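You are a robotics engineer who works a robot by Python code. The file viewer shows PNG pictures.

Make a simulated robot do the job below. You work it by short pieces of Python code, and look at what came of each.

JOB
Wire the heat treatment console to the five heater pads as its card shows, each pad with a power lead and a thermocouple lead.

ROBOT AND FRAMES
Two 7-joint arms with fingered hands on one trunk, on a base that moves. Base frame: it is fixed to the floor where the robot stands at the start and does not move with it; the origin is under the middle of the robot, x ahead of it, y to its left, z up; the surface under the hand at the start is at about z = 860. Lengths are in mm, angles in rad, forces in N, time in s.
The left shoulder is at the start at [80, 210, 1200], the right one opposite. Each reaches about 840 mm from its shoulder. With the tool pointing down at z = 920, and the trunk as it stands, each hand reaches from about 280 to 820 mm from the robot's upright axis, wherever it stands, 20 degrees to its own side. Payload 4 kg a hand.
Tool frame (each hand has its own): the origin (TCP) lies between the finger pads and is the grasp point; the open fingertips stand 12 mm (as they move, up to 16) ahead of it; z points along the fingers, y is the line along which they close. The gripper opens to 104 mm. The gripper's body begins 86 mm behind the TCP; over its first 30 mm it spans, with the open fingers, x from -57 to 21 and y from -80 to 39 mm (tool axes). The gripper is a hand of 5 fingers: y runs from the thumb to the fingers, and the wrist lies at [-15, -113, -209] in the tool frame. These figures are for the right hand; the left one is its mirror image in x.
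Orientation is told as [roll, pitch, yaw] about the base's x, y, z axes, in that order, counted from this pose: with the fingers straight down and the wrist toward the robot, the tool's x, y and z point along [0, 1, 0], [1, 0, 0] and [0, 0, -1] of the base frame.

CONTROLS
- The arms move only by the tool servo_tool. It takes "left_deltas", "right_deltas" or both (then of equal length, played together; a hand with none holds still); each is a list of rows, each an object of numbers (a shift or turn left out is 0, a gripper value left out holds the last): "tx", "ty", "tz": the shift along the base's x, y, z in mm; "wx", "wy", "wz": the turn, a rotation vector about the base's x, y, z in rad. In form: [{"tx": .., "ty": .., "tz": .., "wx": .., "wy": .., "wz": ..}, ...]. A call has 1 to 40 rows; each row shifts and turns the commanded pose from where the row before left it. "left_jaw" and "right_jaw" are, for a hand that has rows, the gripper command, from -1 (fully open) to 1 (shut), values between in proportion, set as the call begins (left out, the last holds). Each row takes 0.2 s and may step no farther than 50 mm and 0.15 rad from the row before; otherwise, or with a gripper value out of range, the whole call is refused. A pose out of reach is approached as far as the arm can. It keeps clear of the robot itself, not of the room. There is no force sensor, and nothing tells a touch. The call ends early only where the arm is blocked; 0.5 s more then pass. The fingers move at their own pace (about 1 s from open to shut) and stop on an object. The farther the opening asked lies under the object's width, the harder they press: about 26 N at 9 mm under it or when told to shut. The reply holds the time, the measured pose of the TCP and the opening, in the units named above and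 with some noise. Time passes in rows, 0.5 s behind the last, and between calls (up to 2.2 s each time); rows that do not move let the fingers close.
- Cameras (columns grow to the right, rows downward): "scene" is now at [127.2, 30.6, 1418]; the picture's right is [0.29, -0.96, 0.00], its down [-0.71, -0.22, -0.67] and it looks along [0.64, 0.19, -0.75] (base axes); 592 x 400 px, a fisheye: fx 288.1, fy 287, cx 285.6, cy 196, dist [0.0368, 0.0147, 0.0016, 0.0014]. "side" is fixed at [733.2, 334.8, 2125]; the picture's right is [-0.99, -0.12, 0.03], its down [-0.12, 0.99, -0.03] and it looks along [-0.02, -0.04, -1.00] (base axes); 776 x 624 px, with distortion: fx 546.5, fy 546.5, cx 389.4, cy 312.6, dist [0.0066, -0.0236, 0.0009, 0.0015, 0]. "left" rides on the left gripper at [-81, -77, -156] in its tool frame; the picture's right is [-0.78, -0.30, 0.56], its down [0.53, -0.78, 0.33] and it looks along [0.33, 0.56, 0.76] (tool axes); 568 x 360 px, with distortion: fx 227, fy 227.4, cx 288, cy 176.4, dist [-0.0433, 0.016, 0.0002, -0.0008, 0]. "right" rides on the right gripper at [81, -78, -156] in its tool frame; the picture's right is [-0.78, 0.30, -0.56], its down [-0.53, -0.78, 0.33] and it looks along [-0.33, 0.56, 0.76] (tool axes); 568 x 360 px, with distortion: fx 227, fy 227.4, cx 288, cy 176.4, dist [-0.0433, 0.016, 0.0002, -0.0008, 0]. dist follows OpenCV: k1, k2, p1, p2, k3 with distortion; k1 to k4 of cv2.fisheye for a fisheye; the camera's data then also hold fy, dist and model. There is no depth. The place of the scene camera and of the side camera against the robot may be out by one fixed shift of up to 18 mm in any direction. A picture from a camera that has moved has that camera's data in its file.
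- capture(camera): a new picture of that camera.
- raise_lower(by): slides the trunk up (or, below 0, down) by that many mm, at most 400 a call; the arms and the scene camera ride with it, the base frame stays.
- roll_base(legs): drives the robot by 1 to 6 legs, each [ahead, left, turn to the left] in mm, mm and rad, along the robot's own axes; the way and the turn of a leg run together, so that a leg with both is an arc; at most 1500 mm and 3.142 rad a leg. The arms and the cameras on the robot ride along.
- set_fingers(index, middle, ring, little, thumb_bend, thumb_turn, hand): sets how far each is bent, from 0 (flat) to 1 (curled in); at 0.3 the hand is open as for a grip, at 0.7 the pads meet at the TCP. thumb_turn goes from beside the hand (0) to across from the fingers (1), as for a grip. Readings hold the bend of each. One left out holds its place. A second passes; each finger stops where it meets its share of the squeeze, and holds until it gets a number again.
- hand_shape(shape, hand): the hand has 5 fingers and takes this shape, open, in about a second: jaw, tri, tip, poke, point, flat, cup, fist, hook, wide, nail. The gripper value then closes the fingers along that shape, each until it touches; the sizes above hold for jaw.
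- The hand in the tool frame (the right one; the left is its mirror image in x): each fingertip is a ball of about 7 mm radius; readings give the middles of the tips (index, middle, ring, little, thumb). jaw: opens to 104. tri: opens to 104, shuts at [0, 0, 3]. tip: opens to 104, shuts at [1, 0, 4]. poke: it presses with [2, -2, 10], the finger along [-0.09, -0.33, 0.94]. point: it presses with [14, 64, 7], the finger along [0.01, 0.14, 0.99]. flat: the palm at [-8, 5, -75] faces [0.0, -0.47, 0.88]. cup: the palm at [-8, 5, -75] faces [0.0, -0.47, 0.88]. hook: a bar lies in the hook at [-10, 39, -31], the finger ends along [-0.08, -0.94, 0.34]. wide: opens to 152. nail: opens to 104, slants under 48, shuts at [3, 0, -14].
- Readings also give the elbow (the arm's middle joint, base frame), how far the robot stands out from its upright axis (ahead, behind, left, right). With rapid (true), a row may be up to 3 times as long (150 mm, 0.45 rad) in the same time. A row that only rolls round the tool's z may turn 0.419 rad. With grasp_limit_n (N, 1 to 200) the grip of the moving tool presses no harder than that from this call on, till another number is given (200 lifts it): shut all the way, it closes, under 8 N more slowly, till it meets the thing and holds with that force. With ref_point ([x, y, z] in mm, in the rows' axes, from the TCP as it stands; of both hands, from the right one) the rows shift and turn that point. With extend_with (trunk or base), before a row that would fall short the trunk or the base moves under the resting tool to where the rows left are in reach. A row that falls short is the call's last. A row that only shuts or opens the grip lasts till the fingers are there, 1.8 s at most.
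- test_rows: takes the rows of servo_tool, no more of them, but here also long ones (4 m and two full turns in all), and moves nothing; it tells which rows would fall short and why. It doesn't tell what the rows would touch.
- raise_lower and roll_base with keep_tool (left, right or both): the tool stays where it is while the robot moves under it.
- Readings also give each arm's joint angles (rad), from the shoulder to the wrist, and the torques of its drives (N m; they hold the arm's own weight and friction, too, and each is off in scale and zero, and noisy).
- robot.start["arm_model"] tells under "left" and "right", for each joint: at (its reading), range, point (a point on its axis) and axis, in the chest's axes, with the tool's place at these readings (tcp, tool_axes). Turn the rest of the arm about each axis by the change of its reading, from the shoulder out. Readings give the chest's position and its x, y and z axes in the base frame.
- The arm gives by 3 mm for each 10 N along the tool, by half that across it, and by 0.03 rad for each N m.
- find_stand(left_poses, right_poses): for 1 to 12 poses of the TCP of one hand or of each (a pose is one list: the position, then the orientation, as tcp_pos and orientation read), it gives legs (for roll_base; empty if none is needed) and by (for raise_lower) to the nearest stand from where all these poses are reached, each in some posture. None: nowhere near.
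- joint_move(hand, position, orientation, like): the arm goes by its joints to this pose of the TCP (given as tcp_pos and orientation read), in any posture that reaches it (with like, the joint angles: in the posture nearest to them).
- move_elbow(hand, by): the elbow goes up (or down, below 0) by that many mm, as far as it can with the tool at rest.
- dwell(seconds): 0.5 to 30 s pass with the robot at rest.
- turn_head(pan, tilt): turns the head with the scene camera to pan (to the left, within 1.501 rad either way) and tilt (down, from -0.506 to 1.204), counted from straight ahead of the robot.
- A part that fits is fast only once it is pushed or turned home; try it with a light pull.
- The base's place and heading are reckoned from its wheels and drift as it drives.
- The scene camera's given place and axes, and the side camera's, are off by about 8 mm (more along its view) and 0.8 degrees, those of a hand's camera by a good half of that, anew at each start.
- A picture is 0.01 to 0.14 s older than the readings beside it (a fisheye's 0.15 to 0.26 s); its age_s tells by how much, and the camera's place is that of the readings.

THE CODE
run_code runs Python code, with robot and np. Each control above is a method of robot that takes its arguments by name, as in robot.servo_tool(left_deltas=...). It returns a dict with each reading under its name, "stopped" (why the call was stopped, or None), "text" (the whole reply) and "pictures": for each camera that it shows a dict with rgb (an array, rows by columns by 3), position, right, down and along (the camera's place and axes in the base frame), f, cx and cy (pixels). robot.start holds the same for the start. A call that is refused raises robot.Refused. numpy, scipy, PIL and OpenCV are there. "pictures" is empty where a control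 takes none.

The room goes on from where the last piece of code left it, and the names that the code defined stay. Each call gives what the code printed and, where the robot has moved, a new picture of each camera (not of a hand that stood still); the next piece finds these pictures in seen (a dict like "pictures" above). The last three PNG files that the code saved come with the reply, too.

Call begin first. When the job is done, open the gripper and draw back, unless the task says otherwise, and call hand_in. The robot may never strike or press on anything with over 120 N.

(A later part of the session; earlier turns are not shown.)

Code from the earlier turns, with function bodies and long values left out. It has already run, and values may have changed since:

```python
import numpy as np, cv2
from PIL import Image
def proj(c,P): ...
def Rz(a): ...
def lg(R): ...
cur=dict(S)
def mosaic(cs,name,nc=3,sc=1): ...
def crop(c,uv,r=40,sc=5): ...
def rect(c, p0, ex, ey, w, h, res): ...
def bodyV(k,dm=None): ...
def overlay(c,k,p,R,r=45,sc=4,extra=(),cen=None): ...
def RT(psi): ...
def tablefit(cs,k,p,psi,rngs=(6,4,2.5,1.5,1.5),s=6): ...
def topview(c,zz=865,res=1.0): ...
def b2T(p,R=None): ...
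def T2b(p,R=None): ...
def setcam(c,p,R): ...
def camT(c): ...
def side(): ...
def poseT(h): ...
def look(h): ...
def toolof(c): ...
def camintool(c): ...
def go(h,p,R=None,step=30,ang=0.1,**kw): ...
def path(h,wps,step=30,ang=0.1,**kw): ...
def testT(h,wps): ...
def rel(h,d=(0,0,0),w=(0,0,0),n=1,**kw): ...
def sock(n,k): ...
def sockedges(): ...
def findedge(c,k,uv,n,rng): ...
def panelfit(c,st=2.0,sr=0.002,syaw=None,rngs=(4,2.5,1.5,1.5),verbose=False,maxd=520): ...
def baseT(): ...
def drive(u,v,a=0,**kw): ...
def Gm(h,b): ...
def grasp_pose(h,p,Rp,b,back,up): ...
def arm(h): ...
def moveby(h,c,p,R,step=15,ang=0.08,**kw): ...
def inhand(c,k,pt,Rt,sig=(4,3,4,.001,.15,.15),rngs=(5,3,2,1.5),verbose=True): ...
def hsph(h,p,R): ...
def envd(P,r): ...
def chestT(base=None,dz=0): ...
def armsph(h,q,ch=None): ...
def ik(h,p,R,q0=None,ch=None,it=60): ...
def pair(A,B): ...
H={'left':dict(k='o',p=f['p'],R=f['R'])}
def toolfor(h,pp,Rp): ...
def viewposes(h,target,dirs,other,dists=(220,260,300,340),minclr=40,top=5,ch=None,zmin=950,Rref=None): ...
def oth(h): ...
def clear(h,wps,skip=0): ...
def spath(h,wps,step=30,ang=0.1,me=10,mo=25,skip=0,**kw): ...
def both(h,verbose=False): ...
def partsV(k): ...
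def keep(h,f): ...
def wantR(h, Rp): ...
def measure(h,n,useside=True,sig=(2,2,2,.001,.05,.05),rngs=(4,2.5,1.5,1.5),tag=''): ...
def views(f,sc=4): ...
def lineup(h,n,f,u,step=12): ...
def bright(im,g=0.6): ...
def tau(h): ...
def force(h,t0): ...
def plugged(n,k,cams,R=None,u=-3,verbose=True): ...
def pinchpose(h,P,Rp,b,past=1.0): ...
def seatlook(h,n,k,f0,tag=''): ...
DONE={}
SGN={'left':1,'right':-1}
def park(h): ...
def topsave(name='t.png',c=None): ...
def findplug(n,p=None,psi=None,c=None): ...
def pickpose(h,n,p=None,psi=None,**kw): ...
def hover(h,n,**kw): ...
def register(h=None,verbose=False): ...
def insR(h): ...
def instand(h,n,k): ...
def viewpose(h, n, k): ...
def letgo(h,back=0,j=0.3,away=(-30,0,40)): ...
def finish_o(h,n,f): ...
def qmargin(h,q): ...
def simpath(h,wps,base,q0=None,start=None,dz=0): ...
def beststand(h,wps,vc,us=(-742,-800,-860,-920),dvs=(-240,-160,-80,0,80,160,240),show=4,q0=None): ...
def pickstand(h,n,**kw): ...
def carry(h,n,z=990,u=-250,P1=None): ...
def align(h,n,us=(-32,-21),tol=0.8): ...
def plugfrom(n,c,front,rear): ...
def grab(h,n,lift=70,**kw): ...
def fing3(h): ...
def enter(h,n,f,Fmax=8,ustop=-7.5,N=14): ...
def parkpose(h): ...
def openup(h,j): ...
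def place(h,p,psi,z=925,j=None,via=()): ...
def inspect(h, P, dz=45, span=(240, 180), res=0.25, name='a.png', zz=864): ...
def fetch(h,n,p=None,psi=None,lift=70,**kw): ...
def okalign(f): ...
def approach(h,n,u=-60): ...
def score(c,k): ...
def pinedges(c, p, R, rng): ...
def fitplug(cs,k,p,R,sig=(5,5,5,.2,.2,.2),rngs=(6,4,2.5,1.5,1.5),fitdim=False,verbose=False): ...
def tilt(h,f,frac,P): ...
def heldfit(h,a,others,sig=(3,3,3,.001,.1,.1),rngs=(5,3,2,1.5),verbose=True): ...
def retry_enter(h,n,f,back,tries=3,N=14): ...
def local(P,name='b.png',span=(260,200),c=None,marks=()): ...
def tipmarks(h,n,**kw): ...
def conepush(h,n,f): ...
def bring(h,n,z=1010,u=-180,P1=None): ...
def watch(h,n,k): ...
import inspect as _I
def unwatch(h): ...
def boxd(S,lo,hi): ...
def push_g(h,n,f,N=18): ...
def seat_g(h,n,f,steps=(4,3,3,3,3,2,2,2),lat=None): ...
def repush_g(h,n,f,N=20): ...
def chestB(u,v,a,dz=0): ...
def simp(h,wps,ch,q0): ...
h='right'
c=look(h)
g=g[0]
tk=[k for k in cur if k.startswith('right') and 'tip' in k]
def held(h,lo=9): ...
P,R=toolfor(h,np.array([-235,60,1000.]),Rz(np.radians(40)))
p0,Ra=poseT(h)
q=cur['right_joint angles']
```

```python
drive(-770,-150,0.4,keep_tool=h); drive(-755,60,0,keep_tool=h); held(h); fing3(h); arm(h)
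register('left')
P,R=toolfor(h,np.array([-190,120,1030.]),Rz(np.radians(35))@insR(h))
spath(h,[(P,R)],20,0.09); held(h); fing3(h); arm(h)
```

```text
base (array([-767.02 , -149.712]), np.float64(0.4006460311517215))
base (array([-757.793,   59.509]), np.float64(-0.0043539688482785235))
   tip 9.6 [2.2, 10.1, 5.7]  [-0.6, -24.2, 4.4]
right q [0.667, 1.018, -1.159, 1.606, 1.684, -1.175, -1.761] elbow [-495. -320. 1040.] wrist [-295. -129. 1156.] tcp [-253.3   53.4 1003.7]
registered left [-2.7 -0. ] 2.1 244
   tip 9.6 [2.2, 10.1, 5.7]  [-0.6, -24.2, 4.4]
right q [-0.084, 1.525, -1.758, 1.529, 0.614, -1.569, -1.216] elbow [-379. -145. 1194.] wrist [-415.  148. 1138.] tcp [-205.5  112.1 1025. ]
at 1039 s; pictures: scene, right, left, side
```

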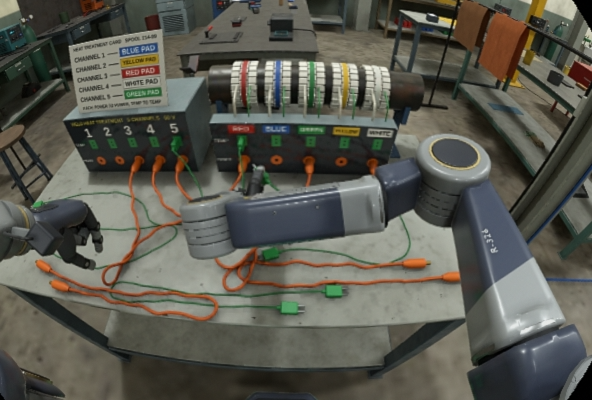

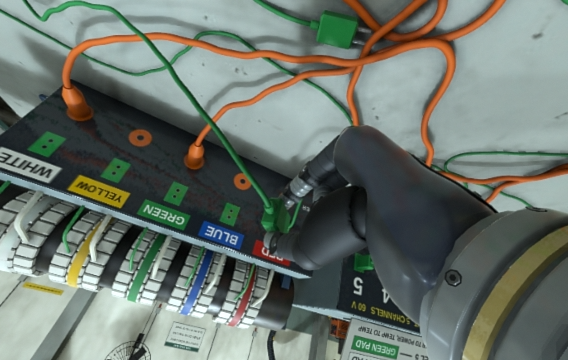

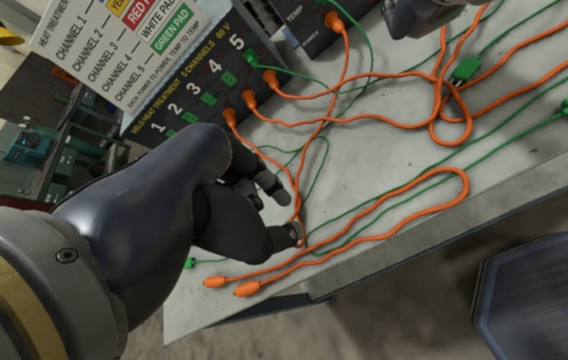

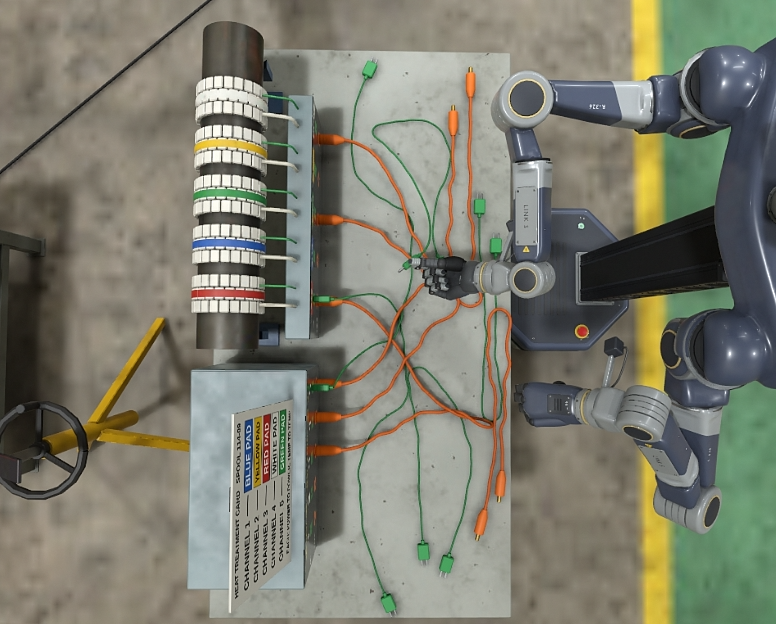

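```python
n=4
drive(-750,420); held(h); fing3(h); register('left')
P,R=toolfor(h,np.array([-150,450,1015.]),insR(h))
spath(h,[(P,R)],20,0.09); held(h); fing3(h); arm(h); topsave()
drive(-742,734,keep_tool=h); register('left'); held(h); fing3(h); arm(h)
approach(h,n); watch('left',n,'g'); f=align(h,n,us=(-30,-19.5),tol=0.6)
```

```text
base (array([-753.004,  427.665]), np.float64(-0.007238239892934921))
   tip 9.6 [2.2, 10.1, 5.7]  [-0.6, -24.2, 4.4]
registered left [ 0.6 -1.8] 4.4 131
   tip 9.6 [2.2, 10.1, 5.7]  [-0.6, -24.2, 4.4]
right q [-0.4, 1.452, -1.665, 0.859, 0.686, -1.787, -1.086] elbow [-388.  315. 1171.] wrist [-317.  605. 1127.] tcp [-169.3  456.  1010.2]
base (array([-742.64 ,  739.741]), np.float64(-0.0048605216601796605))
panelfit: nothing
registered right [-0.3 -6.2] 4.6 289
   tip 9.5 [2.2, 10.1, 5.7]  [-2.3, -24.8, 3.2]
right q [0.62, 1.515, -1.829, 1.71, 0.583, -1.62, -1.112] elbow [-432.  334. 1197.] wrist [-318.  603. 1125.] tcp [-168.9  453.6 1009.8]
panelfit: nothing
registered right [1.6 0.4] -0.9 306
right q [0.497, 1.443, -1.827, 1.293, 0.559, -1.374, -1.248] elbow [-407.  368. 1167.] wrist [-226.  589. 1086.] tcp [-78.  439.  970.7]
 face [-57.5  -1.    1.7] tip [-42.6   0.6   2.8] ang [ 1.5 -3.8  6. ] in hand [-12.7  -6.3  17.3] [-0.776  0.004  0.63 ] tcp [-78.3 437.2 969. ] [(55, 78), (51, 67), (26, 31)] 0.24 w 9.5
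 face [-30.1   2.5  -0.1] tip [-15.1   2.7  -0.5] ang [-0.2  1.5  0.8] in hand [-13.   -5.6  17.1] [-0.78   0.039  0.625] tcp [-50.9 442.2 969. ] [(50, 77), (38, 73), (30, 32)] 0.28 w 9.5
 face [-20.3   0.5  -0.6] tip [-5.3  0.4 -1.1] ang [-2.9  2.  -0.4] in hand [-12.5  -5.2  16.2] [-0.775  0.067  0.628] tcp [-39.9 440.2 968.4] [(49, 77), (18, 75), (28, 33)] 0.27 w 9.4
 face [-19.7  -0.5  -2.1] tip [-4.8 -0.8 -2.6] ang [ 0.2  1.9 -1. ] in hand [-11.4  -4.3  16.5] [-0.759  0.096  0.644] tcp [-38.7 440.  967.6] [(50, 76), (6, 75), (25, 32)] 0.21 w 9.5
 face [-20.    0.4   0.9] tip [-5.   0.1  0.5] ang [ 0.5  1.3 -1.1] in hand [-11.3  -5.   15.9] [-0.759  0.086  0.646] tcp [-38.4 440.6 969.9] [(46, 76), (5, 75), (26, 32)] 0.19 w 9.5
at 1066 s; pictures: scene, right, left, side, t.png, a.png
```

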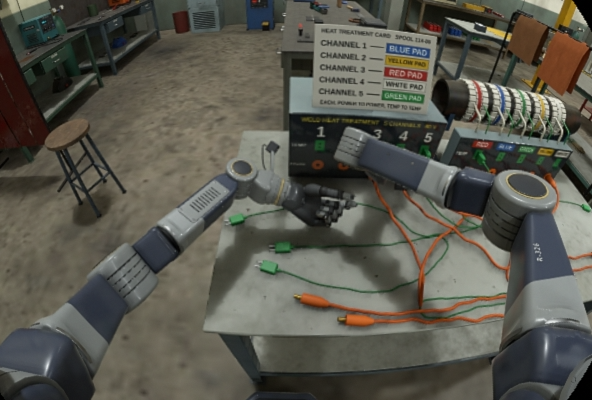

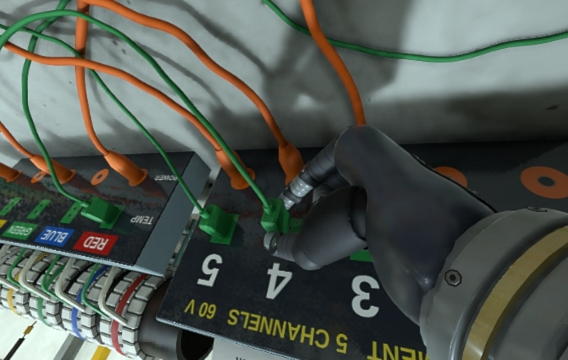

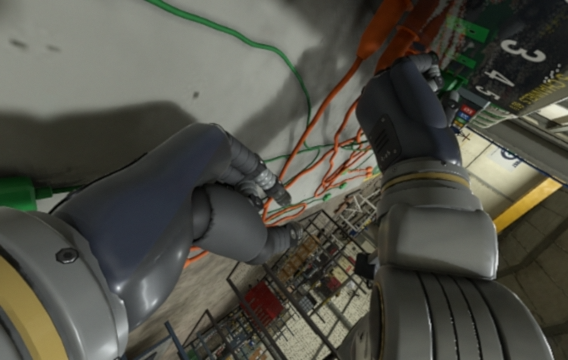

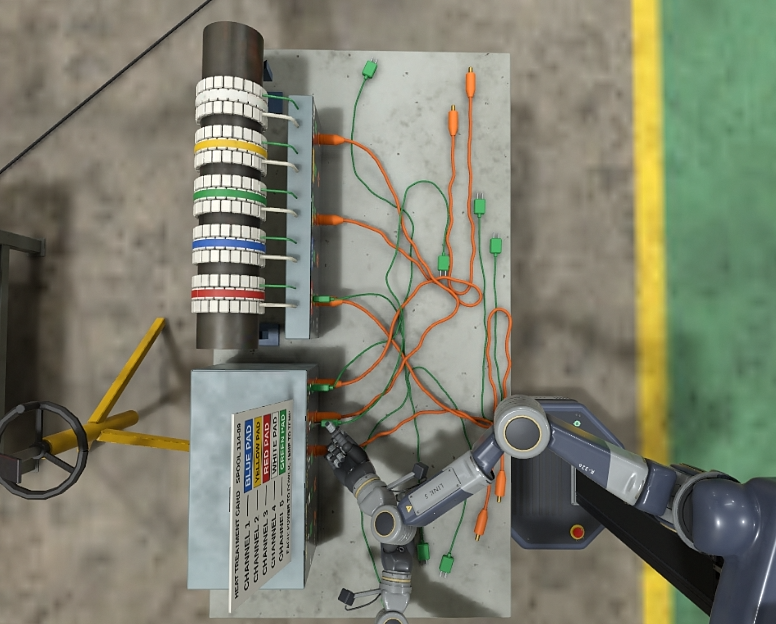

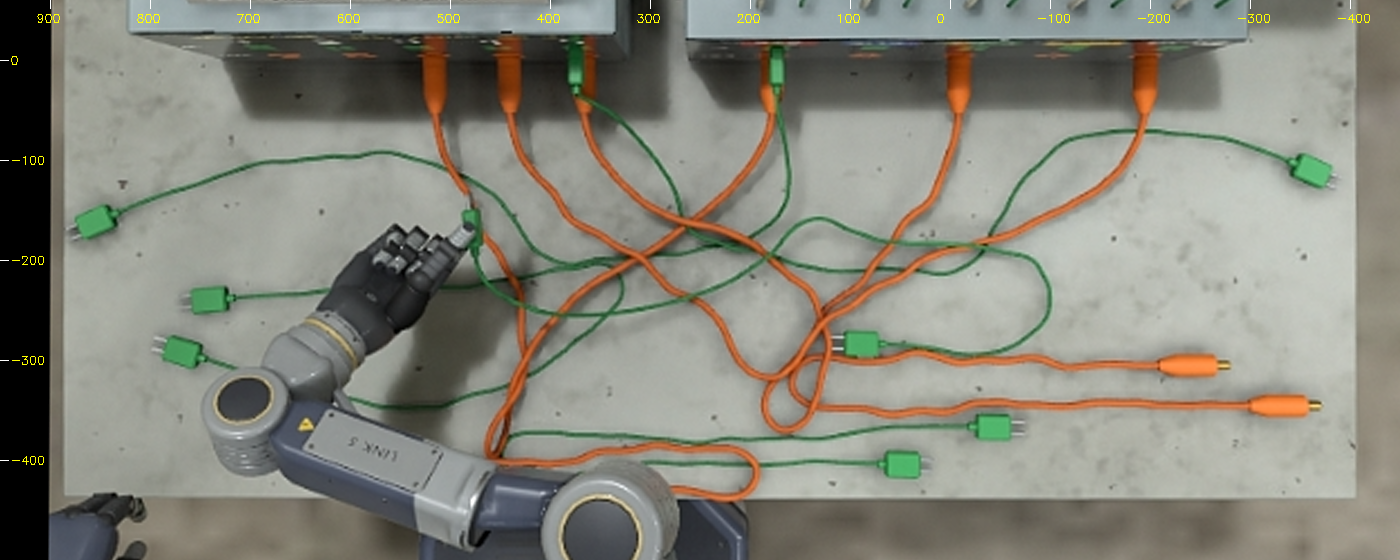

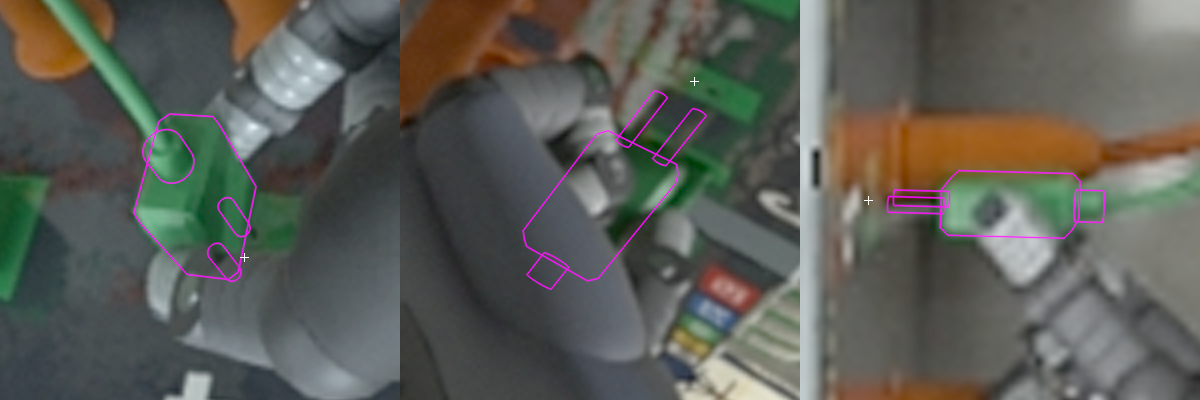

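```python
p,R=poseT('left'); print(clear('left',[(p+[28,15,25],R)]))
spath('left',[(p+[28,15,25],R)],15,mo=15)
f=measure(h,n); keep(h,f); f=measure(h,n); keep(h,f)
S=hsph(h,*toolof(f['cams'][0])); print('hand to panel',(-S[0][:,0]-S[1]).round())
mosaic([bright(i) for i in views(f)],'a.png',3)
```

```text
(np.float64(40.59594796881149), np.float64(15.215305033820727))
 face [-18.6   0.1   1.4] tip [-3.7 -0.1  1.7] ang [ 2.8 -1.4 -0.7] in hand [-12.2  -5.6  16.9] [-0.768  0.039  0.639] tcp [-38.3 440.6 969.7] [(49, 77), (35, 64), (25, 31)] 0.29 w 9.5
 face [-18.4   0.3   1.6] tip [-3.4  0.3  2.2] ang [ 3.5 -2.4  0. ] in hand [-12.5  -5.8  16.9] [-0.777  0.023  0.628] tcp [-38.3 440.6 969.7] [(50, 78), (35, 64), (26, 31)] 0.30 w 9.5
hand to panel [ 26.  29.  46.  32.  59.  45.  81.  65.  50.  42.  30.  24.  37.  38.  49.  64.  51.  65.  85. 105. 112. 178. 160.]
at 1067 s; pictures: scene, left, side, a.png
```

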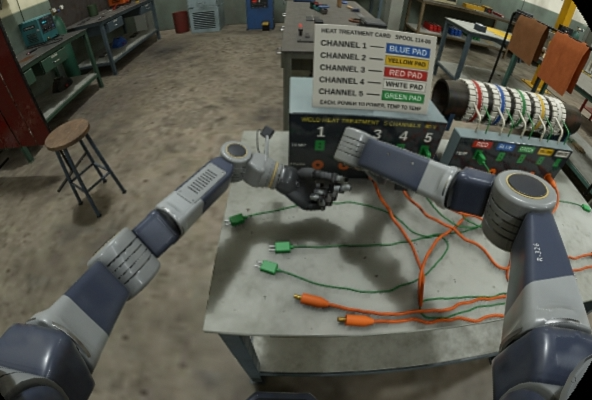

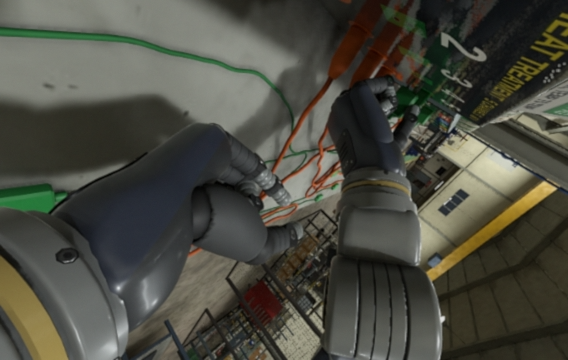

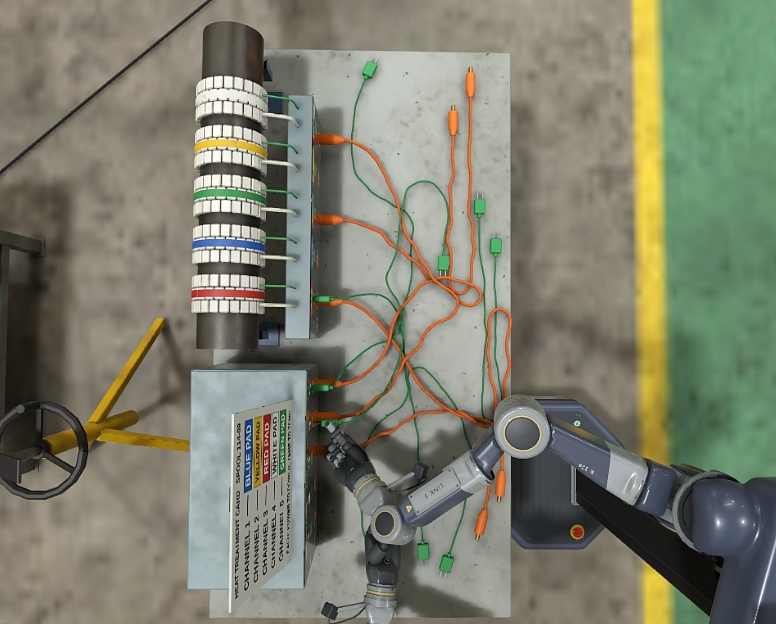

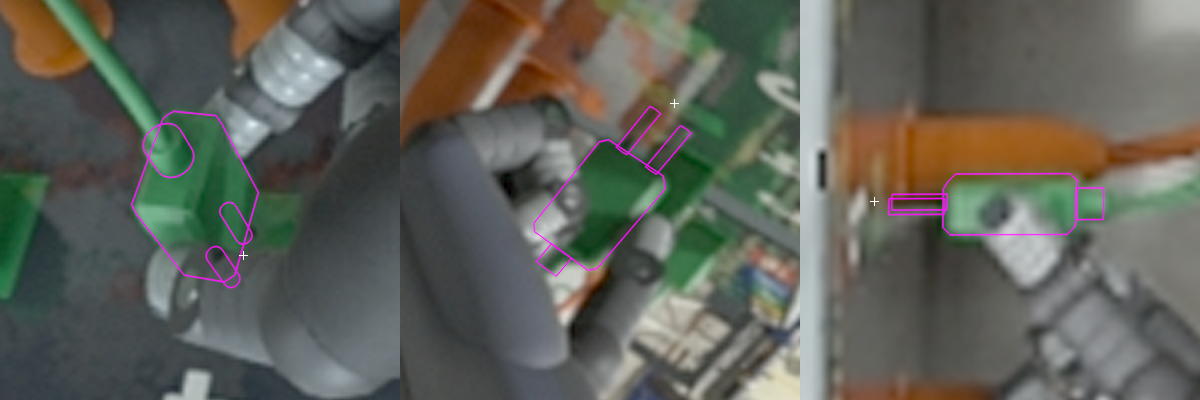

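```python
a,b,s_=f['cams']; print(a['pf'],b.get('pf'))
for nm,cs in (('own+side',[a,s_]),('own+left',[a,b]),('left+side',[b,s_]),('own',[a])):
    g=fitplug(cs,'g',f['p'],f['R'],(2,2,2,.05,.05,.05),rngs=(3,2,1.5,1.2,1.2)); e=g['p']-sock(n,'g')
    print(nm,e.round(1),(e+15*g['R'][:,0]).round(1),np.degrees(lg(g['R']@wantR(h,g['R']).T)).round(1),g['n'],'%.2f'%g['med'])
mosaic([bright(overlay(a,'g',f['p'],f['R'],30,10)),bright(overlay(b,'g',f['p'],f['R'],30,10),0.5),bright(crop(a,proj(a,f['p']+[-12,0,0]),30,10)),bright(crop(b,proj(b,f['p']+[-12,0,0]),30,10),0.5)],'a.png',2)
```

```text
{'shift': array([-0.391, -0.511,  0.116,  0.001, -0.001, -0.001]), 'used': ['redo', 'redg', 'blueo', 'blueg', '1o', '2o', '5o', '5g'], 'med': np.float64(0.14013937799202378), 'n': 190} {'shift': array([ 0.752,  1.516, -1.496,  0.   , -0.001, -0.003]), 'used': ['2g', '3g'], 'med': np.float64(0.15781538674351356), 'n': 51}
own+side [-19.5   0.4   1.2] [-4.5  0.2  1.3] [ 2.1 -0.4 -0.9] [(48, 77), (26, 32)] 0.16
own+left [-18.2   0.    1.3] [-3.2 -0.1  1.8] [ 3.  -1.8 -0.3] [(48, 77), (34, 64)] 0.25
left+side [-18.1   1.    2.2] [-3.2  1.3  3.2] [ 4.3 -3.7  1.2] [(35, 64), (25, 31)] 0.25
own [-19.9   0.4   1.2] [-4.9  0.1  1.2] [ 1.5  0.  -1.1] [(47, 77)] 0.16
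at 1067 s; pictures: a.png
```

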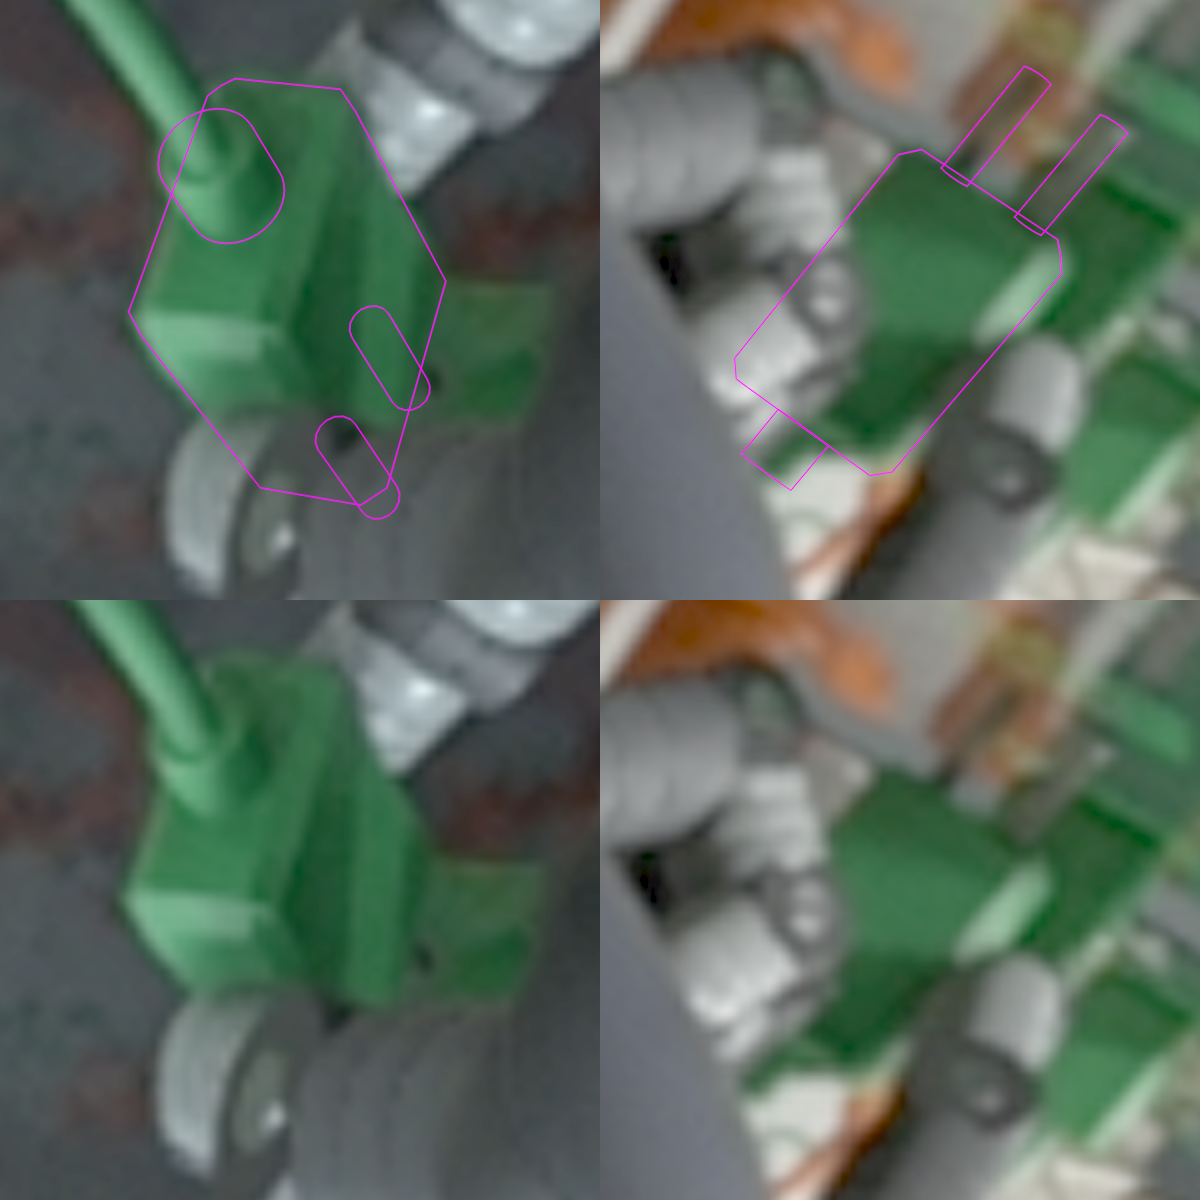

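```python
USEW=[False]
def measure(h,n,useside=True,sig=(2,2,2,.001,.05,.05),rngs=(4,2.5,1.5,1.5),tag=''):
    a,b=both(h); k=H[h]['k']; s_=side(); w_=USEW[0] or k=='o'
    f=heldfit(h,a,([b] if w_ else [])+([s_] if useside else []),sig,rngs,False)
    if not w_: f['n']=[f['n'][0],f['n'][0]]+f['n'][1:]
    e=f['p']-sock(n,k); w=lg(f['R']@wantR(h,f['R']).T); tip=e+f['R'][:,0]*15
    print(tag,'face',e.round(1),'tip',tip.round(1),'ang',np.degrees(w).round(1),'in hand',f['pt'].round(1),f['Rt'][:,0].round(3),'tcp',toolof(a)[0].round(1),f['n'],'%.2f'%f['med'],'w',cur[h+'_gripper_width'])
    f['cams']=[a,b,s_]; f['e']=e; f['w']=w; f['tip']=tip; f['k']=k; f['sock']=sock(n,k); return f
def seatlook(h,n,k,f0,tag=''):
    a,b=both(h); s_=side(); cams=[a,b,s_]
    f=fitplug(cams if (k=='o' or USEW[0] or tag=='free') else [a,s_],k,f0['p'],f0['R'],(3,1,1,.001 if k=='o' else .05,.03,.03),rngs=(4,2.5,1.5,1.5))
    f['e']=f['p']-sock(n,k); f['k']=k; f['cams']=cams; f['sock']=sock(n,k); f['tcp']=toolof(a)[0]
    print(tag,'face',f['e'].round(1),'axis',np.degrees(f['R'][1:,0]).round(1),'tcp',f['tcp'].round(1),f['n'],'%.2f'%f['med'],'w',cur[h+'_gripper_width'])
    return f
f=measure(h,n); keep(h,f); f=measure(h,n); lineup(h,n,f,-19); f=measure(h,n); keep(h,f)
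for i in range(3):
    if np.hypot(*f['tip'][1:])<0.6: break
    rel(h,[0,-0.85*f['tip'][1],-0.85*f['tip'][2]]); f=measure(h,n); keep(h,f)
if np.hypot(*f['tip'][1:])<0.8:
    f=push_g(h,n,f,N=17)
    if f['ok']: f=seat_g(h,n,f)
```

```text
face [-19.5   0.4   1.1] tip [-4.5  0.2  1.2] ang [ 2.4 -0.2 -0.8] in hand [-11.7  -5.4  16.1] [-0.765  0.06   0.641] tcp [-38.4 440.6 969.7] [(48, 77), (48, 77), (26, 31)] 0.18 w 9.5
 face [-19.8   0.4   0.8] tip [-4.8  0.1  0.6] ang [ 1.3  0.8 -1.1] in hand [-11.4  -5.1  15.9] [-0.76   0.077  0.645] tcp [-38.3 440.6 969.7] [(48, 77), (48, 77), (26, 32)] 0.16 w 9.5
 face [-19.8  -0.9  -0.3] tip [-4.8 -1.  -0.4] ang [-0.6  0.3 -0.5] in hand [-11.1  -5.2  15.6] [-0.756  0.084  0.65 ] tcp [-37.9 438.9 968.1] [(51, 77), (51, 77), (25, 32)] 0.17 w 9.5
 face [-20.    0.8  -0.2] tip [-5.   0.5 -0.5] ang [-0.3  1.2 -1.1] in hand [-10.8  -4.8  15.8] [-0.746  0.099  0.659] tcp [-38.  440.9 968.7] [(46, 76), (46, 76), (26, 32)] 0.21 w 9.5
 face [-19.7   0.4   0.4] tip [-4.8  0.2 -0. ] ang [-0.9  1.4 -0.9] in hand [-10.8  -4.6  15.9] [-0.748  0.104  0.656] tcp [-37.9 440.5 969.4] [(45, 76), (45, 76), (26, 32)] 0.22 w 9.5
 face [-16.2   0.9   0.8] tip [-1.2  0.9  0.6] ang [ 1.3  0.9 -0.1] in hand [-10.5  -4.8  15.3] [-0.76   0.094  0.643] tcp [-33.7 440.8 969.6] [(47, 77), (47, 77), (26, 32)] 0.19 w 10.1
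  F [ 7.2 -0.2 -0.9]
at 1070 s; pictures: scene, right, side, a.png
```

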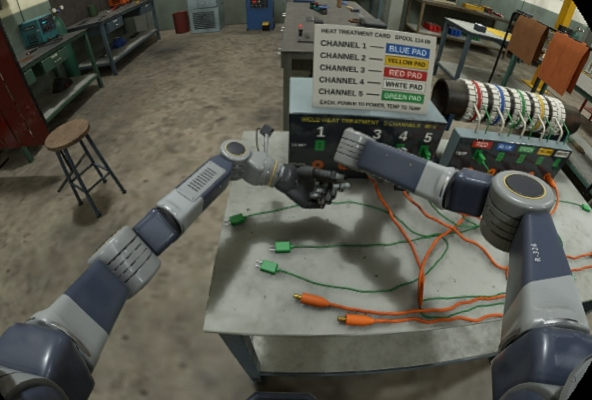

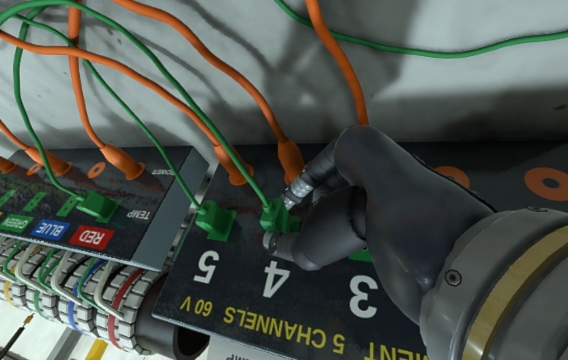

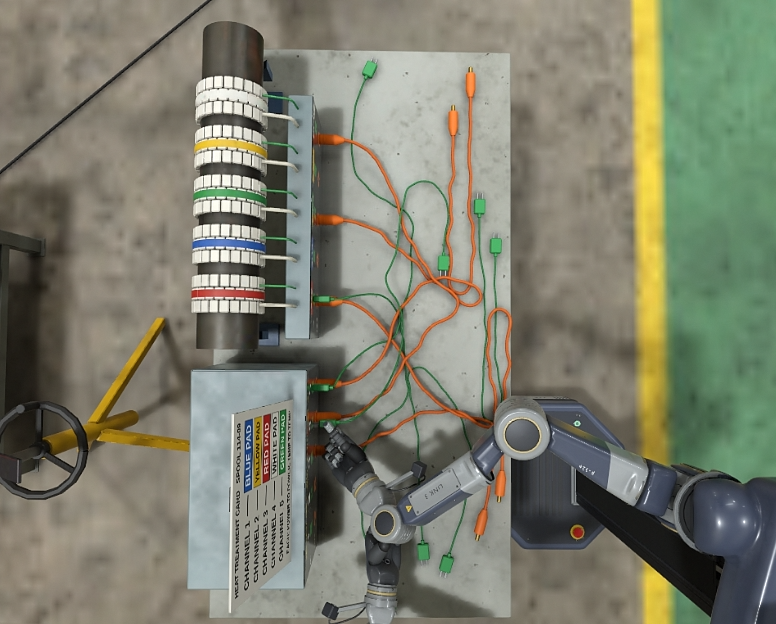

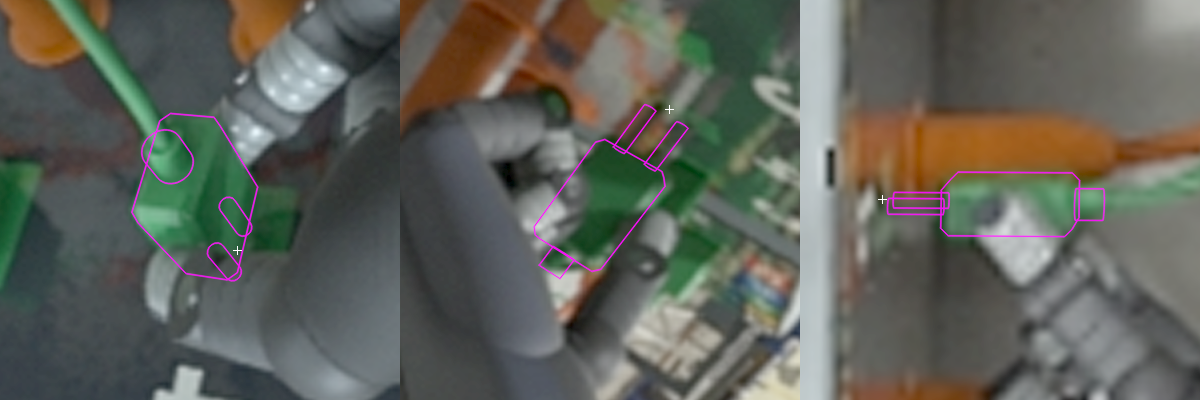

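```python
def trial(h,n,f,aim=(0,0),back=5,N=17):
    rel(h,[-back,0,0],n=2); f=measure(h,n); keep(h,f)
    for i in range(4):
        e=f['tip'][1:]-np.array(aim)
        if np.hypot(*e)<0.45: break
        rel(h,[0,-0.8*e[0],-0.8*e[1]]); f=measure(h,n); keep(h,f)
    return push_g(h,n,f,N)
f=trial(h,n,f,aim=(-0.3,-0.8))
if f['ok']: f=seat_g(h,n,f)
```

```text
face [-16.9   0.3   0.8] tip [-1.9  0.2  0.4] ang [-0.6  1.5 -0.3] in hand [-11.2  -4.4  16.1] [-0.754  0.106  0.648] tcp [-35.5 440.2 970. ] [(44, 76), (44, 76), (27, 32)] 0.21 w 8.0
 face [-17.8  -0.5   0.1] tip [-2.8 -0.4 -0.4] ang [-2.2  1.8  0.4] in hand [-11.1  -4.7  15.6] [-0.761  0.112  0.639] tcp [-35.9 439.2 969. ] [(47, 76), (47, 76), (26, 32)] 0.16 w 8.9
 face [-14.6  -1.3  -1.7] tip [ 0.4 -1.5 -2.1] ang [-1.   1.3 -0.5] in hand [-9.7 -4.1 16.1] [-0.753  0.101  0.65 ] tcp [-32.  439.7 967.9] [(44, 76), (44, 76), (26, 32)] 0.19 w 8.7
  F [2.2 0.8 0.5]
 face [-11.2  -1.6  -2.6] tip [ 3.8 -1.7 -2.9] ang [-1.1  1.3 -0.3] in hand [-10.2  -4.1  15.5] [-0.758  0.1    0.645] tcp [-28.6 438.7 967.1] [(47, 77), (47, 77), (26, 32)] 0.19 w 8.8
  F [6.8 0.3 2. ]
 face [-9.3 -0.2 -1.6] tip [ 5.7 -0.  -1.5] ang [-0.6 -0.5  0.7] in hand [-10.8  -4.8  15.1] [-0.773  0.07   0.631] tcp [-26.8 439.4 967.3] [(51, 77), (51, 77), (25, 32)] 0.18 w 8.4
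  F [8.7 0.3 1.7]
 face [-7.7  0.1 -1.6] axis [0.5 0.9] tcp [-24.7 439.8 967.1] [(55, 78), (23, 32)] 0.22 w 8.5
  F [14.3 -0.5  0.8]
 face [-6.3  0.  -1.6] axis [0.4 0.7] tcp [-22.8 440.1 967.2] [(57, 78), (20, 32)] 0.20 w 8.5
  F [17.4  0.3  0.7]
 face [-3.5 -0.1 -1.4] axis [0.2 0.3] tcp [-20.  440.2 967.6] [(56, 78), (22, 32)] 0.18 w 8.2
  F [18.9  0.2  0.2]
 face [-3.2 -0.1 -1.4] axis [0.2 0.3] tcp [-18.5 440.9 967.7] [(57, 78), (22, 32)] 0.22 w 8.2
  F [22.6 -0.5 -0.7]
 face [-3.  -0.1 -1.1] axis [0.1 1.1] tcp [-16.1 441.1 967.8] [(58, 79), (22, 32)] 0.21 w 8.3
  F [23.2 -0.9 -0.2]
 face [-2.7 -0.  -0.8] axis [0.7 1.7] tcp [-13.9 441.1 967.8] [(58, 80), (20, 32)] 0.28 w 8.6
  F [23.3 -1.3 -0.2]
  pull -3.6
free face [-3.2  0.3 -0.4] axis [0.3 1.3] tcp [-51.9 483.2 976.9] [(39, 65), (28, 66), (24, 31)] 0.21 w 37.4
{(3, 'o'): 'o4', ('red', 'o'): 'o4b', (4, 'o'): 'o2b', ('white', 'o'): 'o2a', (5, 'o'): 'o3a', ('green', 'o'): 'o3b', (5, 'g'): 'g1a', ('red', 'g'): 'g4a'}
at 1086 s; pictures: scene, right, side, a.png
```

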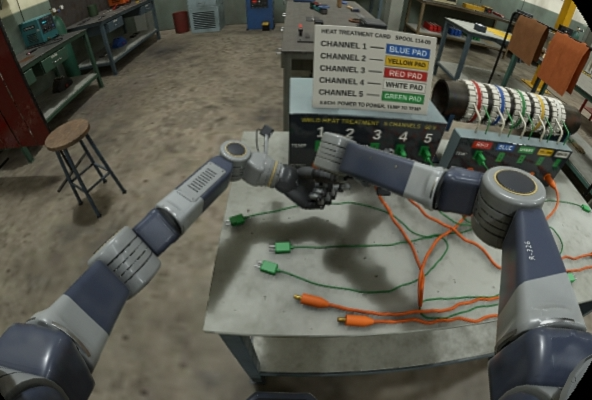

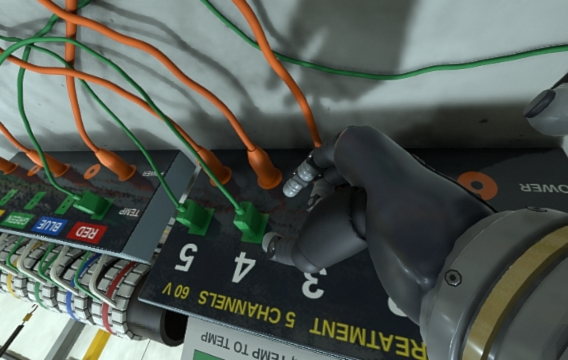

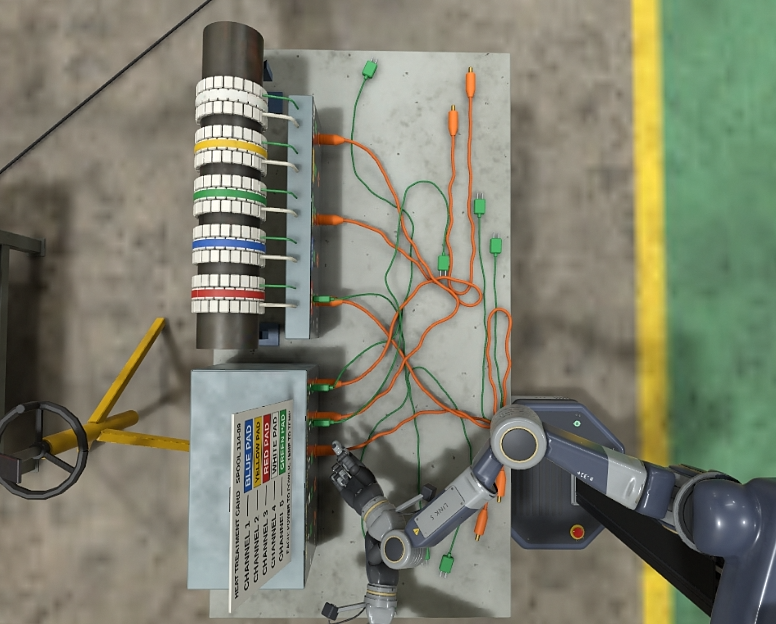

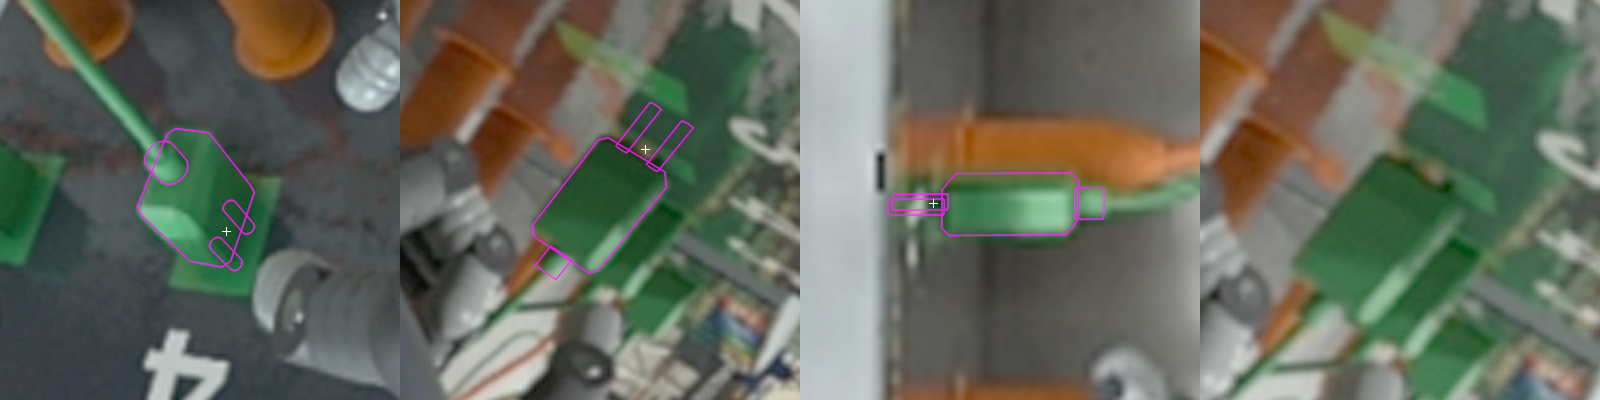

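```python
f=repush_g(h,n,f,N=24)
```

```text
tip 18.5 [-0.2, 16.3, 3.9]  [-0.6, -17.9, 3.6]
 face [-3.1 -0.2 -1.2] axis [-0.1 -0.1] tcp [-28.1 437.2 973.3] [(45, 73), (20, 32)] 0.16 w 18.8
  F [ 7.9  0.3 -1.2]
 face [-3.4 -0.3 -1.5] axis [-0.4 -1.2] tcp [-26.4 437.  973.1] [(42, 74), (19, 32)] 0.13 w 18.9
  F [14.2  0.9  0.8]
 face [-2.2 -0.4 -1.7] axis [-0.6 -2. ] tcp [-24.9 436.9 973.1] [(45, 74), (19, 32)] 0.14 w 19.0
  F [18.8  0.4 -2.2]
  pull -3.5
free face [-2.6 -0.1 -0.4] axis [-1.1 -0.2] tcp [-67.4 475.9 981.9] [(38, 60), (27, 66), (26, 32)] 0.17 w 38.8
{(3, 'o'): 'o4', ('red', 'o'): 'o4b', (4, 'o'): 'o2b', ('white', 'o'): 'o2a', (5, 'o'): 'o3a', ('green', 'o'): 'o3b', (5, 'g'): 'g1a', ('red', 'g'): 'g4a'}
at 1098 s; pictures: scene, right, side, a.png
```

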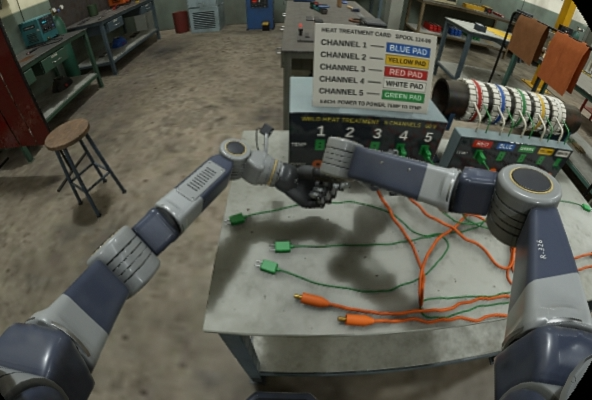

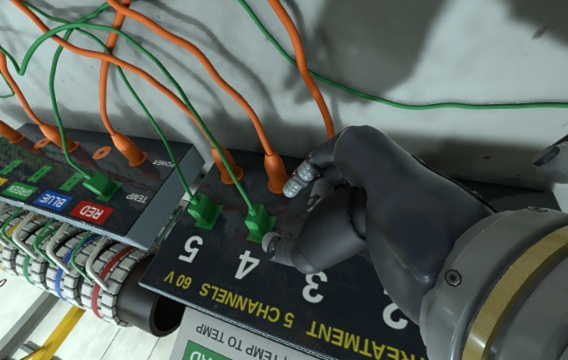

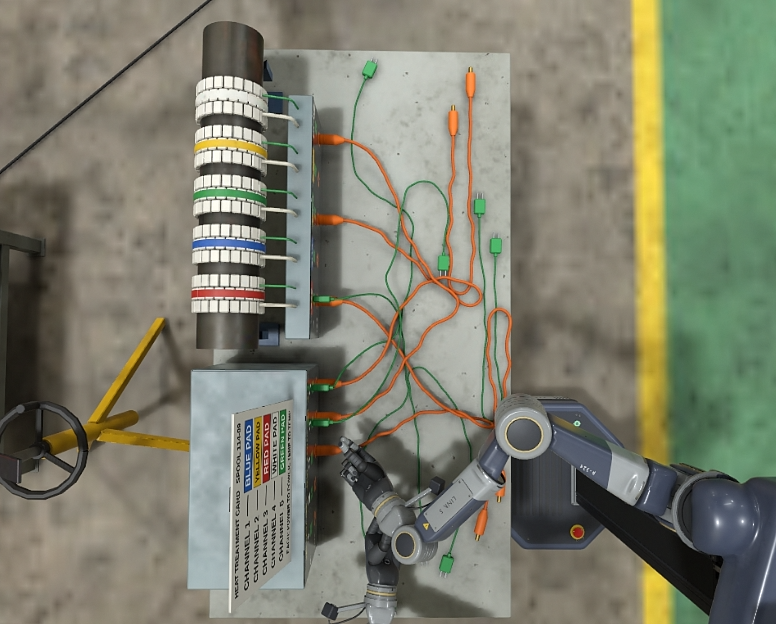

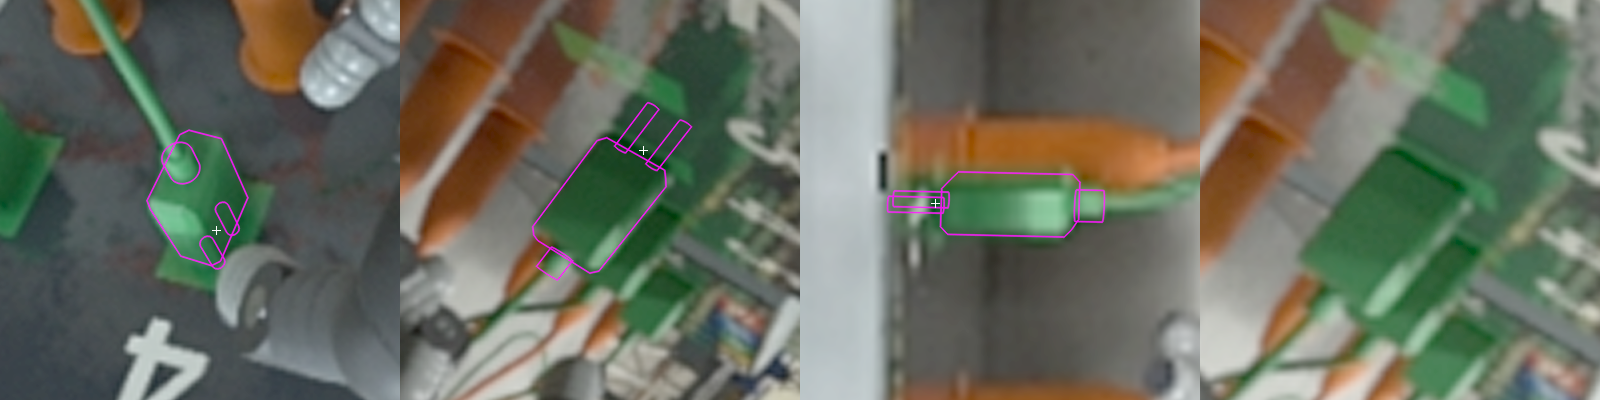

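```python
def rearprofile(ns,c=None,N=3):
    ims=[]; cs=[side() for i in range(N)]
    for n_ in ns:
        s=sock(n_,'g'); im=np.mean([rect(c,s+[-22,0,11.9],np.array([0,-1.,0]),np.array([-1.,0,0]),40,64,0.125)[0] for c in cs],0).astype(np.uint8).copy()
        for uu in (0,-1,-34.5): y=int((10-uu)/0.125); cv2.line(im,(0,y),(60,y),(255,0,255),1); cv2.line(im,(260,y),(320,y),(255,0,255),1)
        cv2.putText(im,str(n_),(5,20),0,0.7,(255,255,0),2); ims.append(bright(im,0.8))
    mosaic(ims,'b.png',min(5,len(ims)))
rearprofile([4,5,'red'])
c=look('left'); Image.fromarray(bright(crop(c,proj(c,sock(n,'g')+[-5,0,0]),28,14),0.5)).save('a.png')
```

```text
at 1098 s; pictures: b.png, a.png
```

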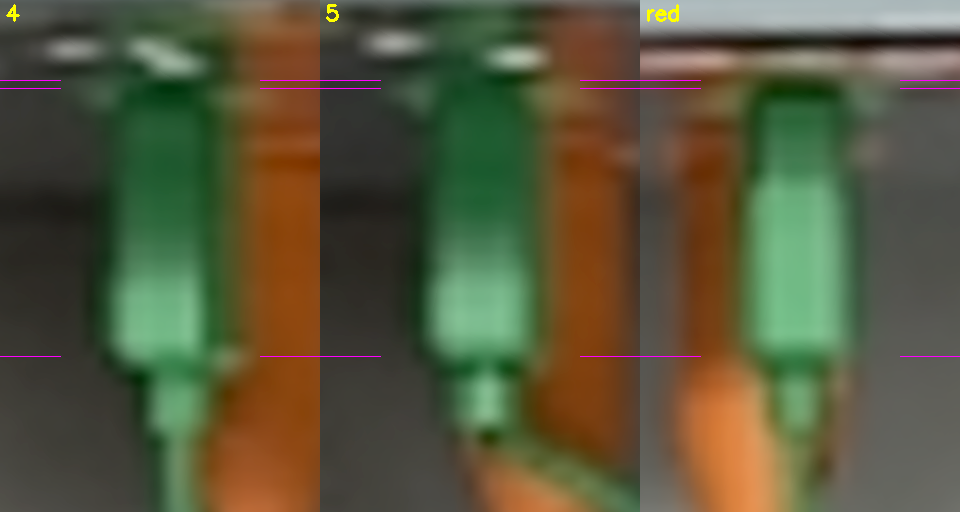

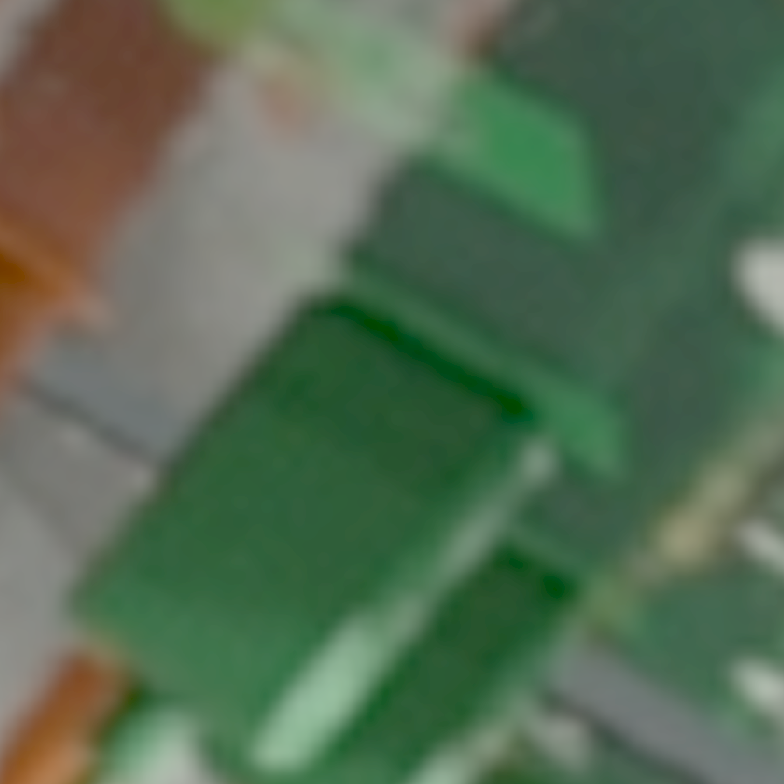

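```python
DONE[(4,'g')]='g2a'
unwatch('left'); park('right'); topsave()
findplug('g2b',(-284,105),90)
local((-270,50),span=(360,240),marks=list(tipmarks('left','g2b')))
```

```text
Traceback (most recent call last):
  File "code123", line 2, in <module>
    unwatch('left'); park('right'); topsave()
    ~~~~~~~^^^^^^^^
  File "code99", line 2, in unwatch
    p,R=poseT(h); spath(h,[(p+[-40,SGN[h]*140,40],R)],35,0.12,mo=15); park(h)
                  ~~~~~^^^^^^^^^^^^^^^^^^^^^^^^^^^^^^^^^^^^^^^^^^^^^
  File "code26", line 17, in spath
    if e<me or o<mo or not t.startswith('every'): raise RuntimeError('path %s: env %.0f other %.0f %s'%(h,e,o,t))
                                                  ^^^^^^^^^^^^^^^^^^^^^^^^^^^^^^^^^^^^^^^^^^^^^^^^^^^^^^^^^^^^^^^
RuntimeError: path left: env 57 other 9 every row is in reach
at 1098 s; pictures: scene, side
```

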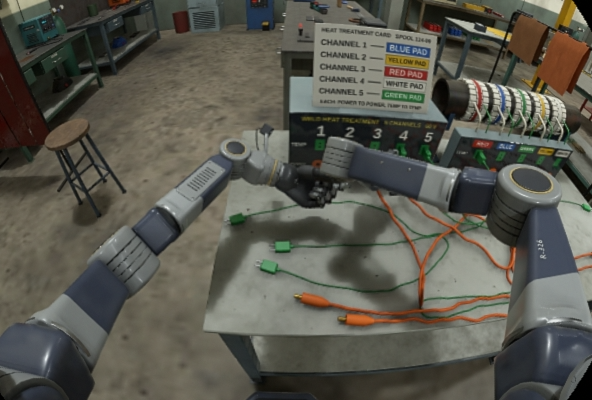

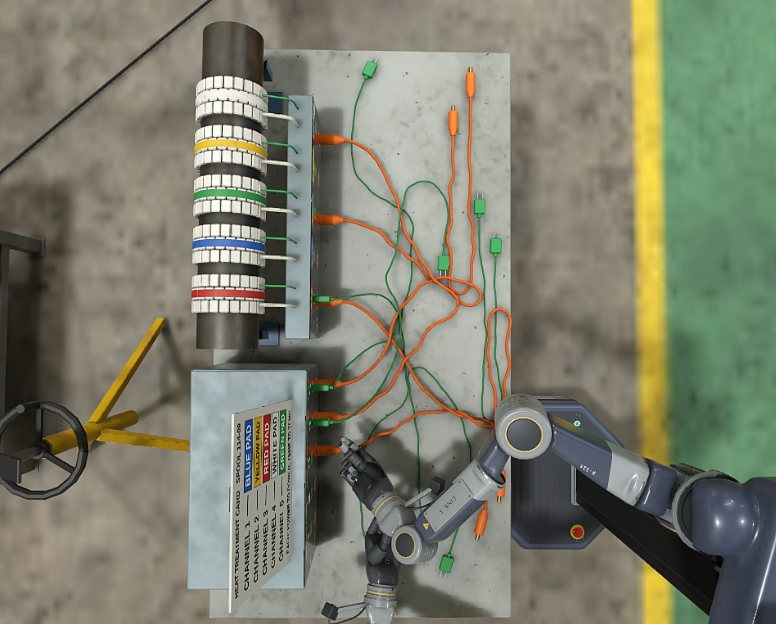

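```python
def unwatch(h):
    p,R=poseT(h); a=p+[0,SGN[h]*50,0]; a[2]=min(p[2],968); b=a+[-20,SGN[h]*110,0]
    print('unwatch',clear(h,[(a,R),(b,R)])); spath(h,[(a,R),(b,R)],25,0.12,mo=8); park(h)
unwatch('left'); park('right'); topsave()
findplug('g2b',(-284,105),90)
local((-270,50),span=(360,240),marks=list(tipmarks('left','g2b')))
```

```text
unwatch (np.float64(39.697671148415225), np.float64(14.13416115670963))
g2b at [-283.5  104.6  866.7] psi 89 [(32, 33)] 0.06
at 1110 s; pictures: scene, right, left, side, t.png, b.png
```

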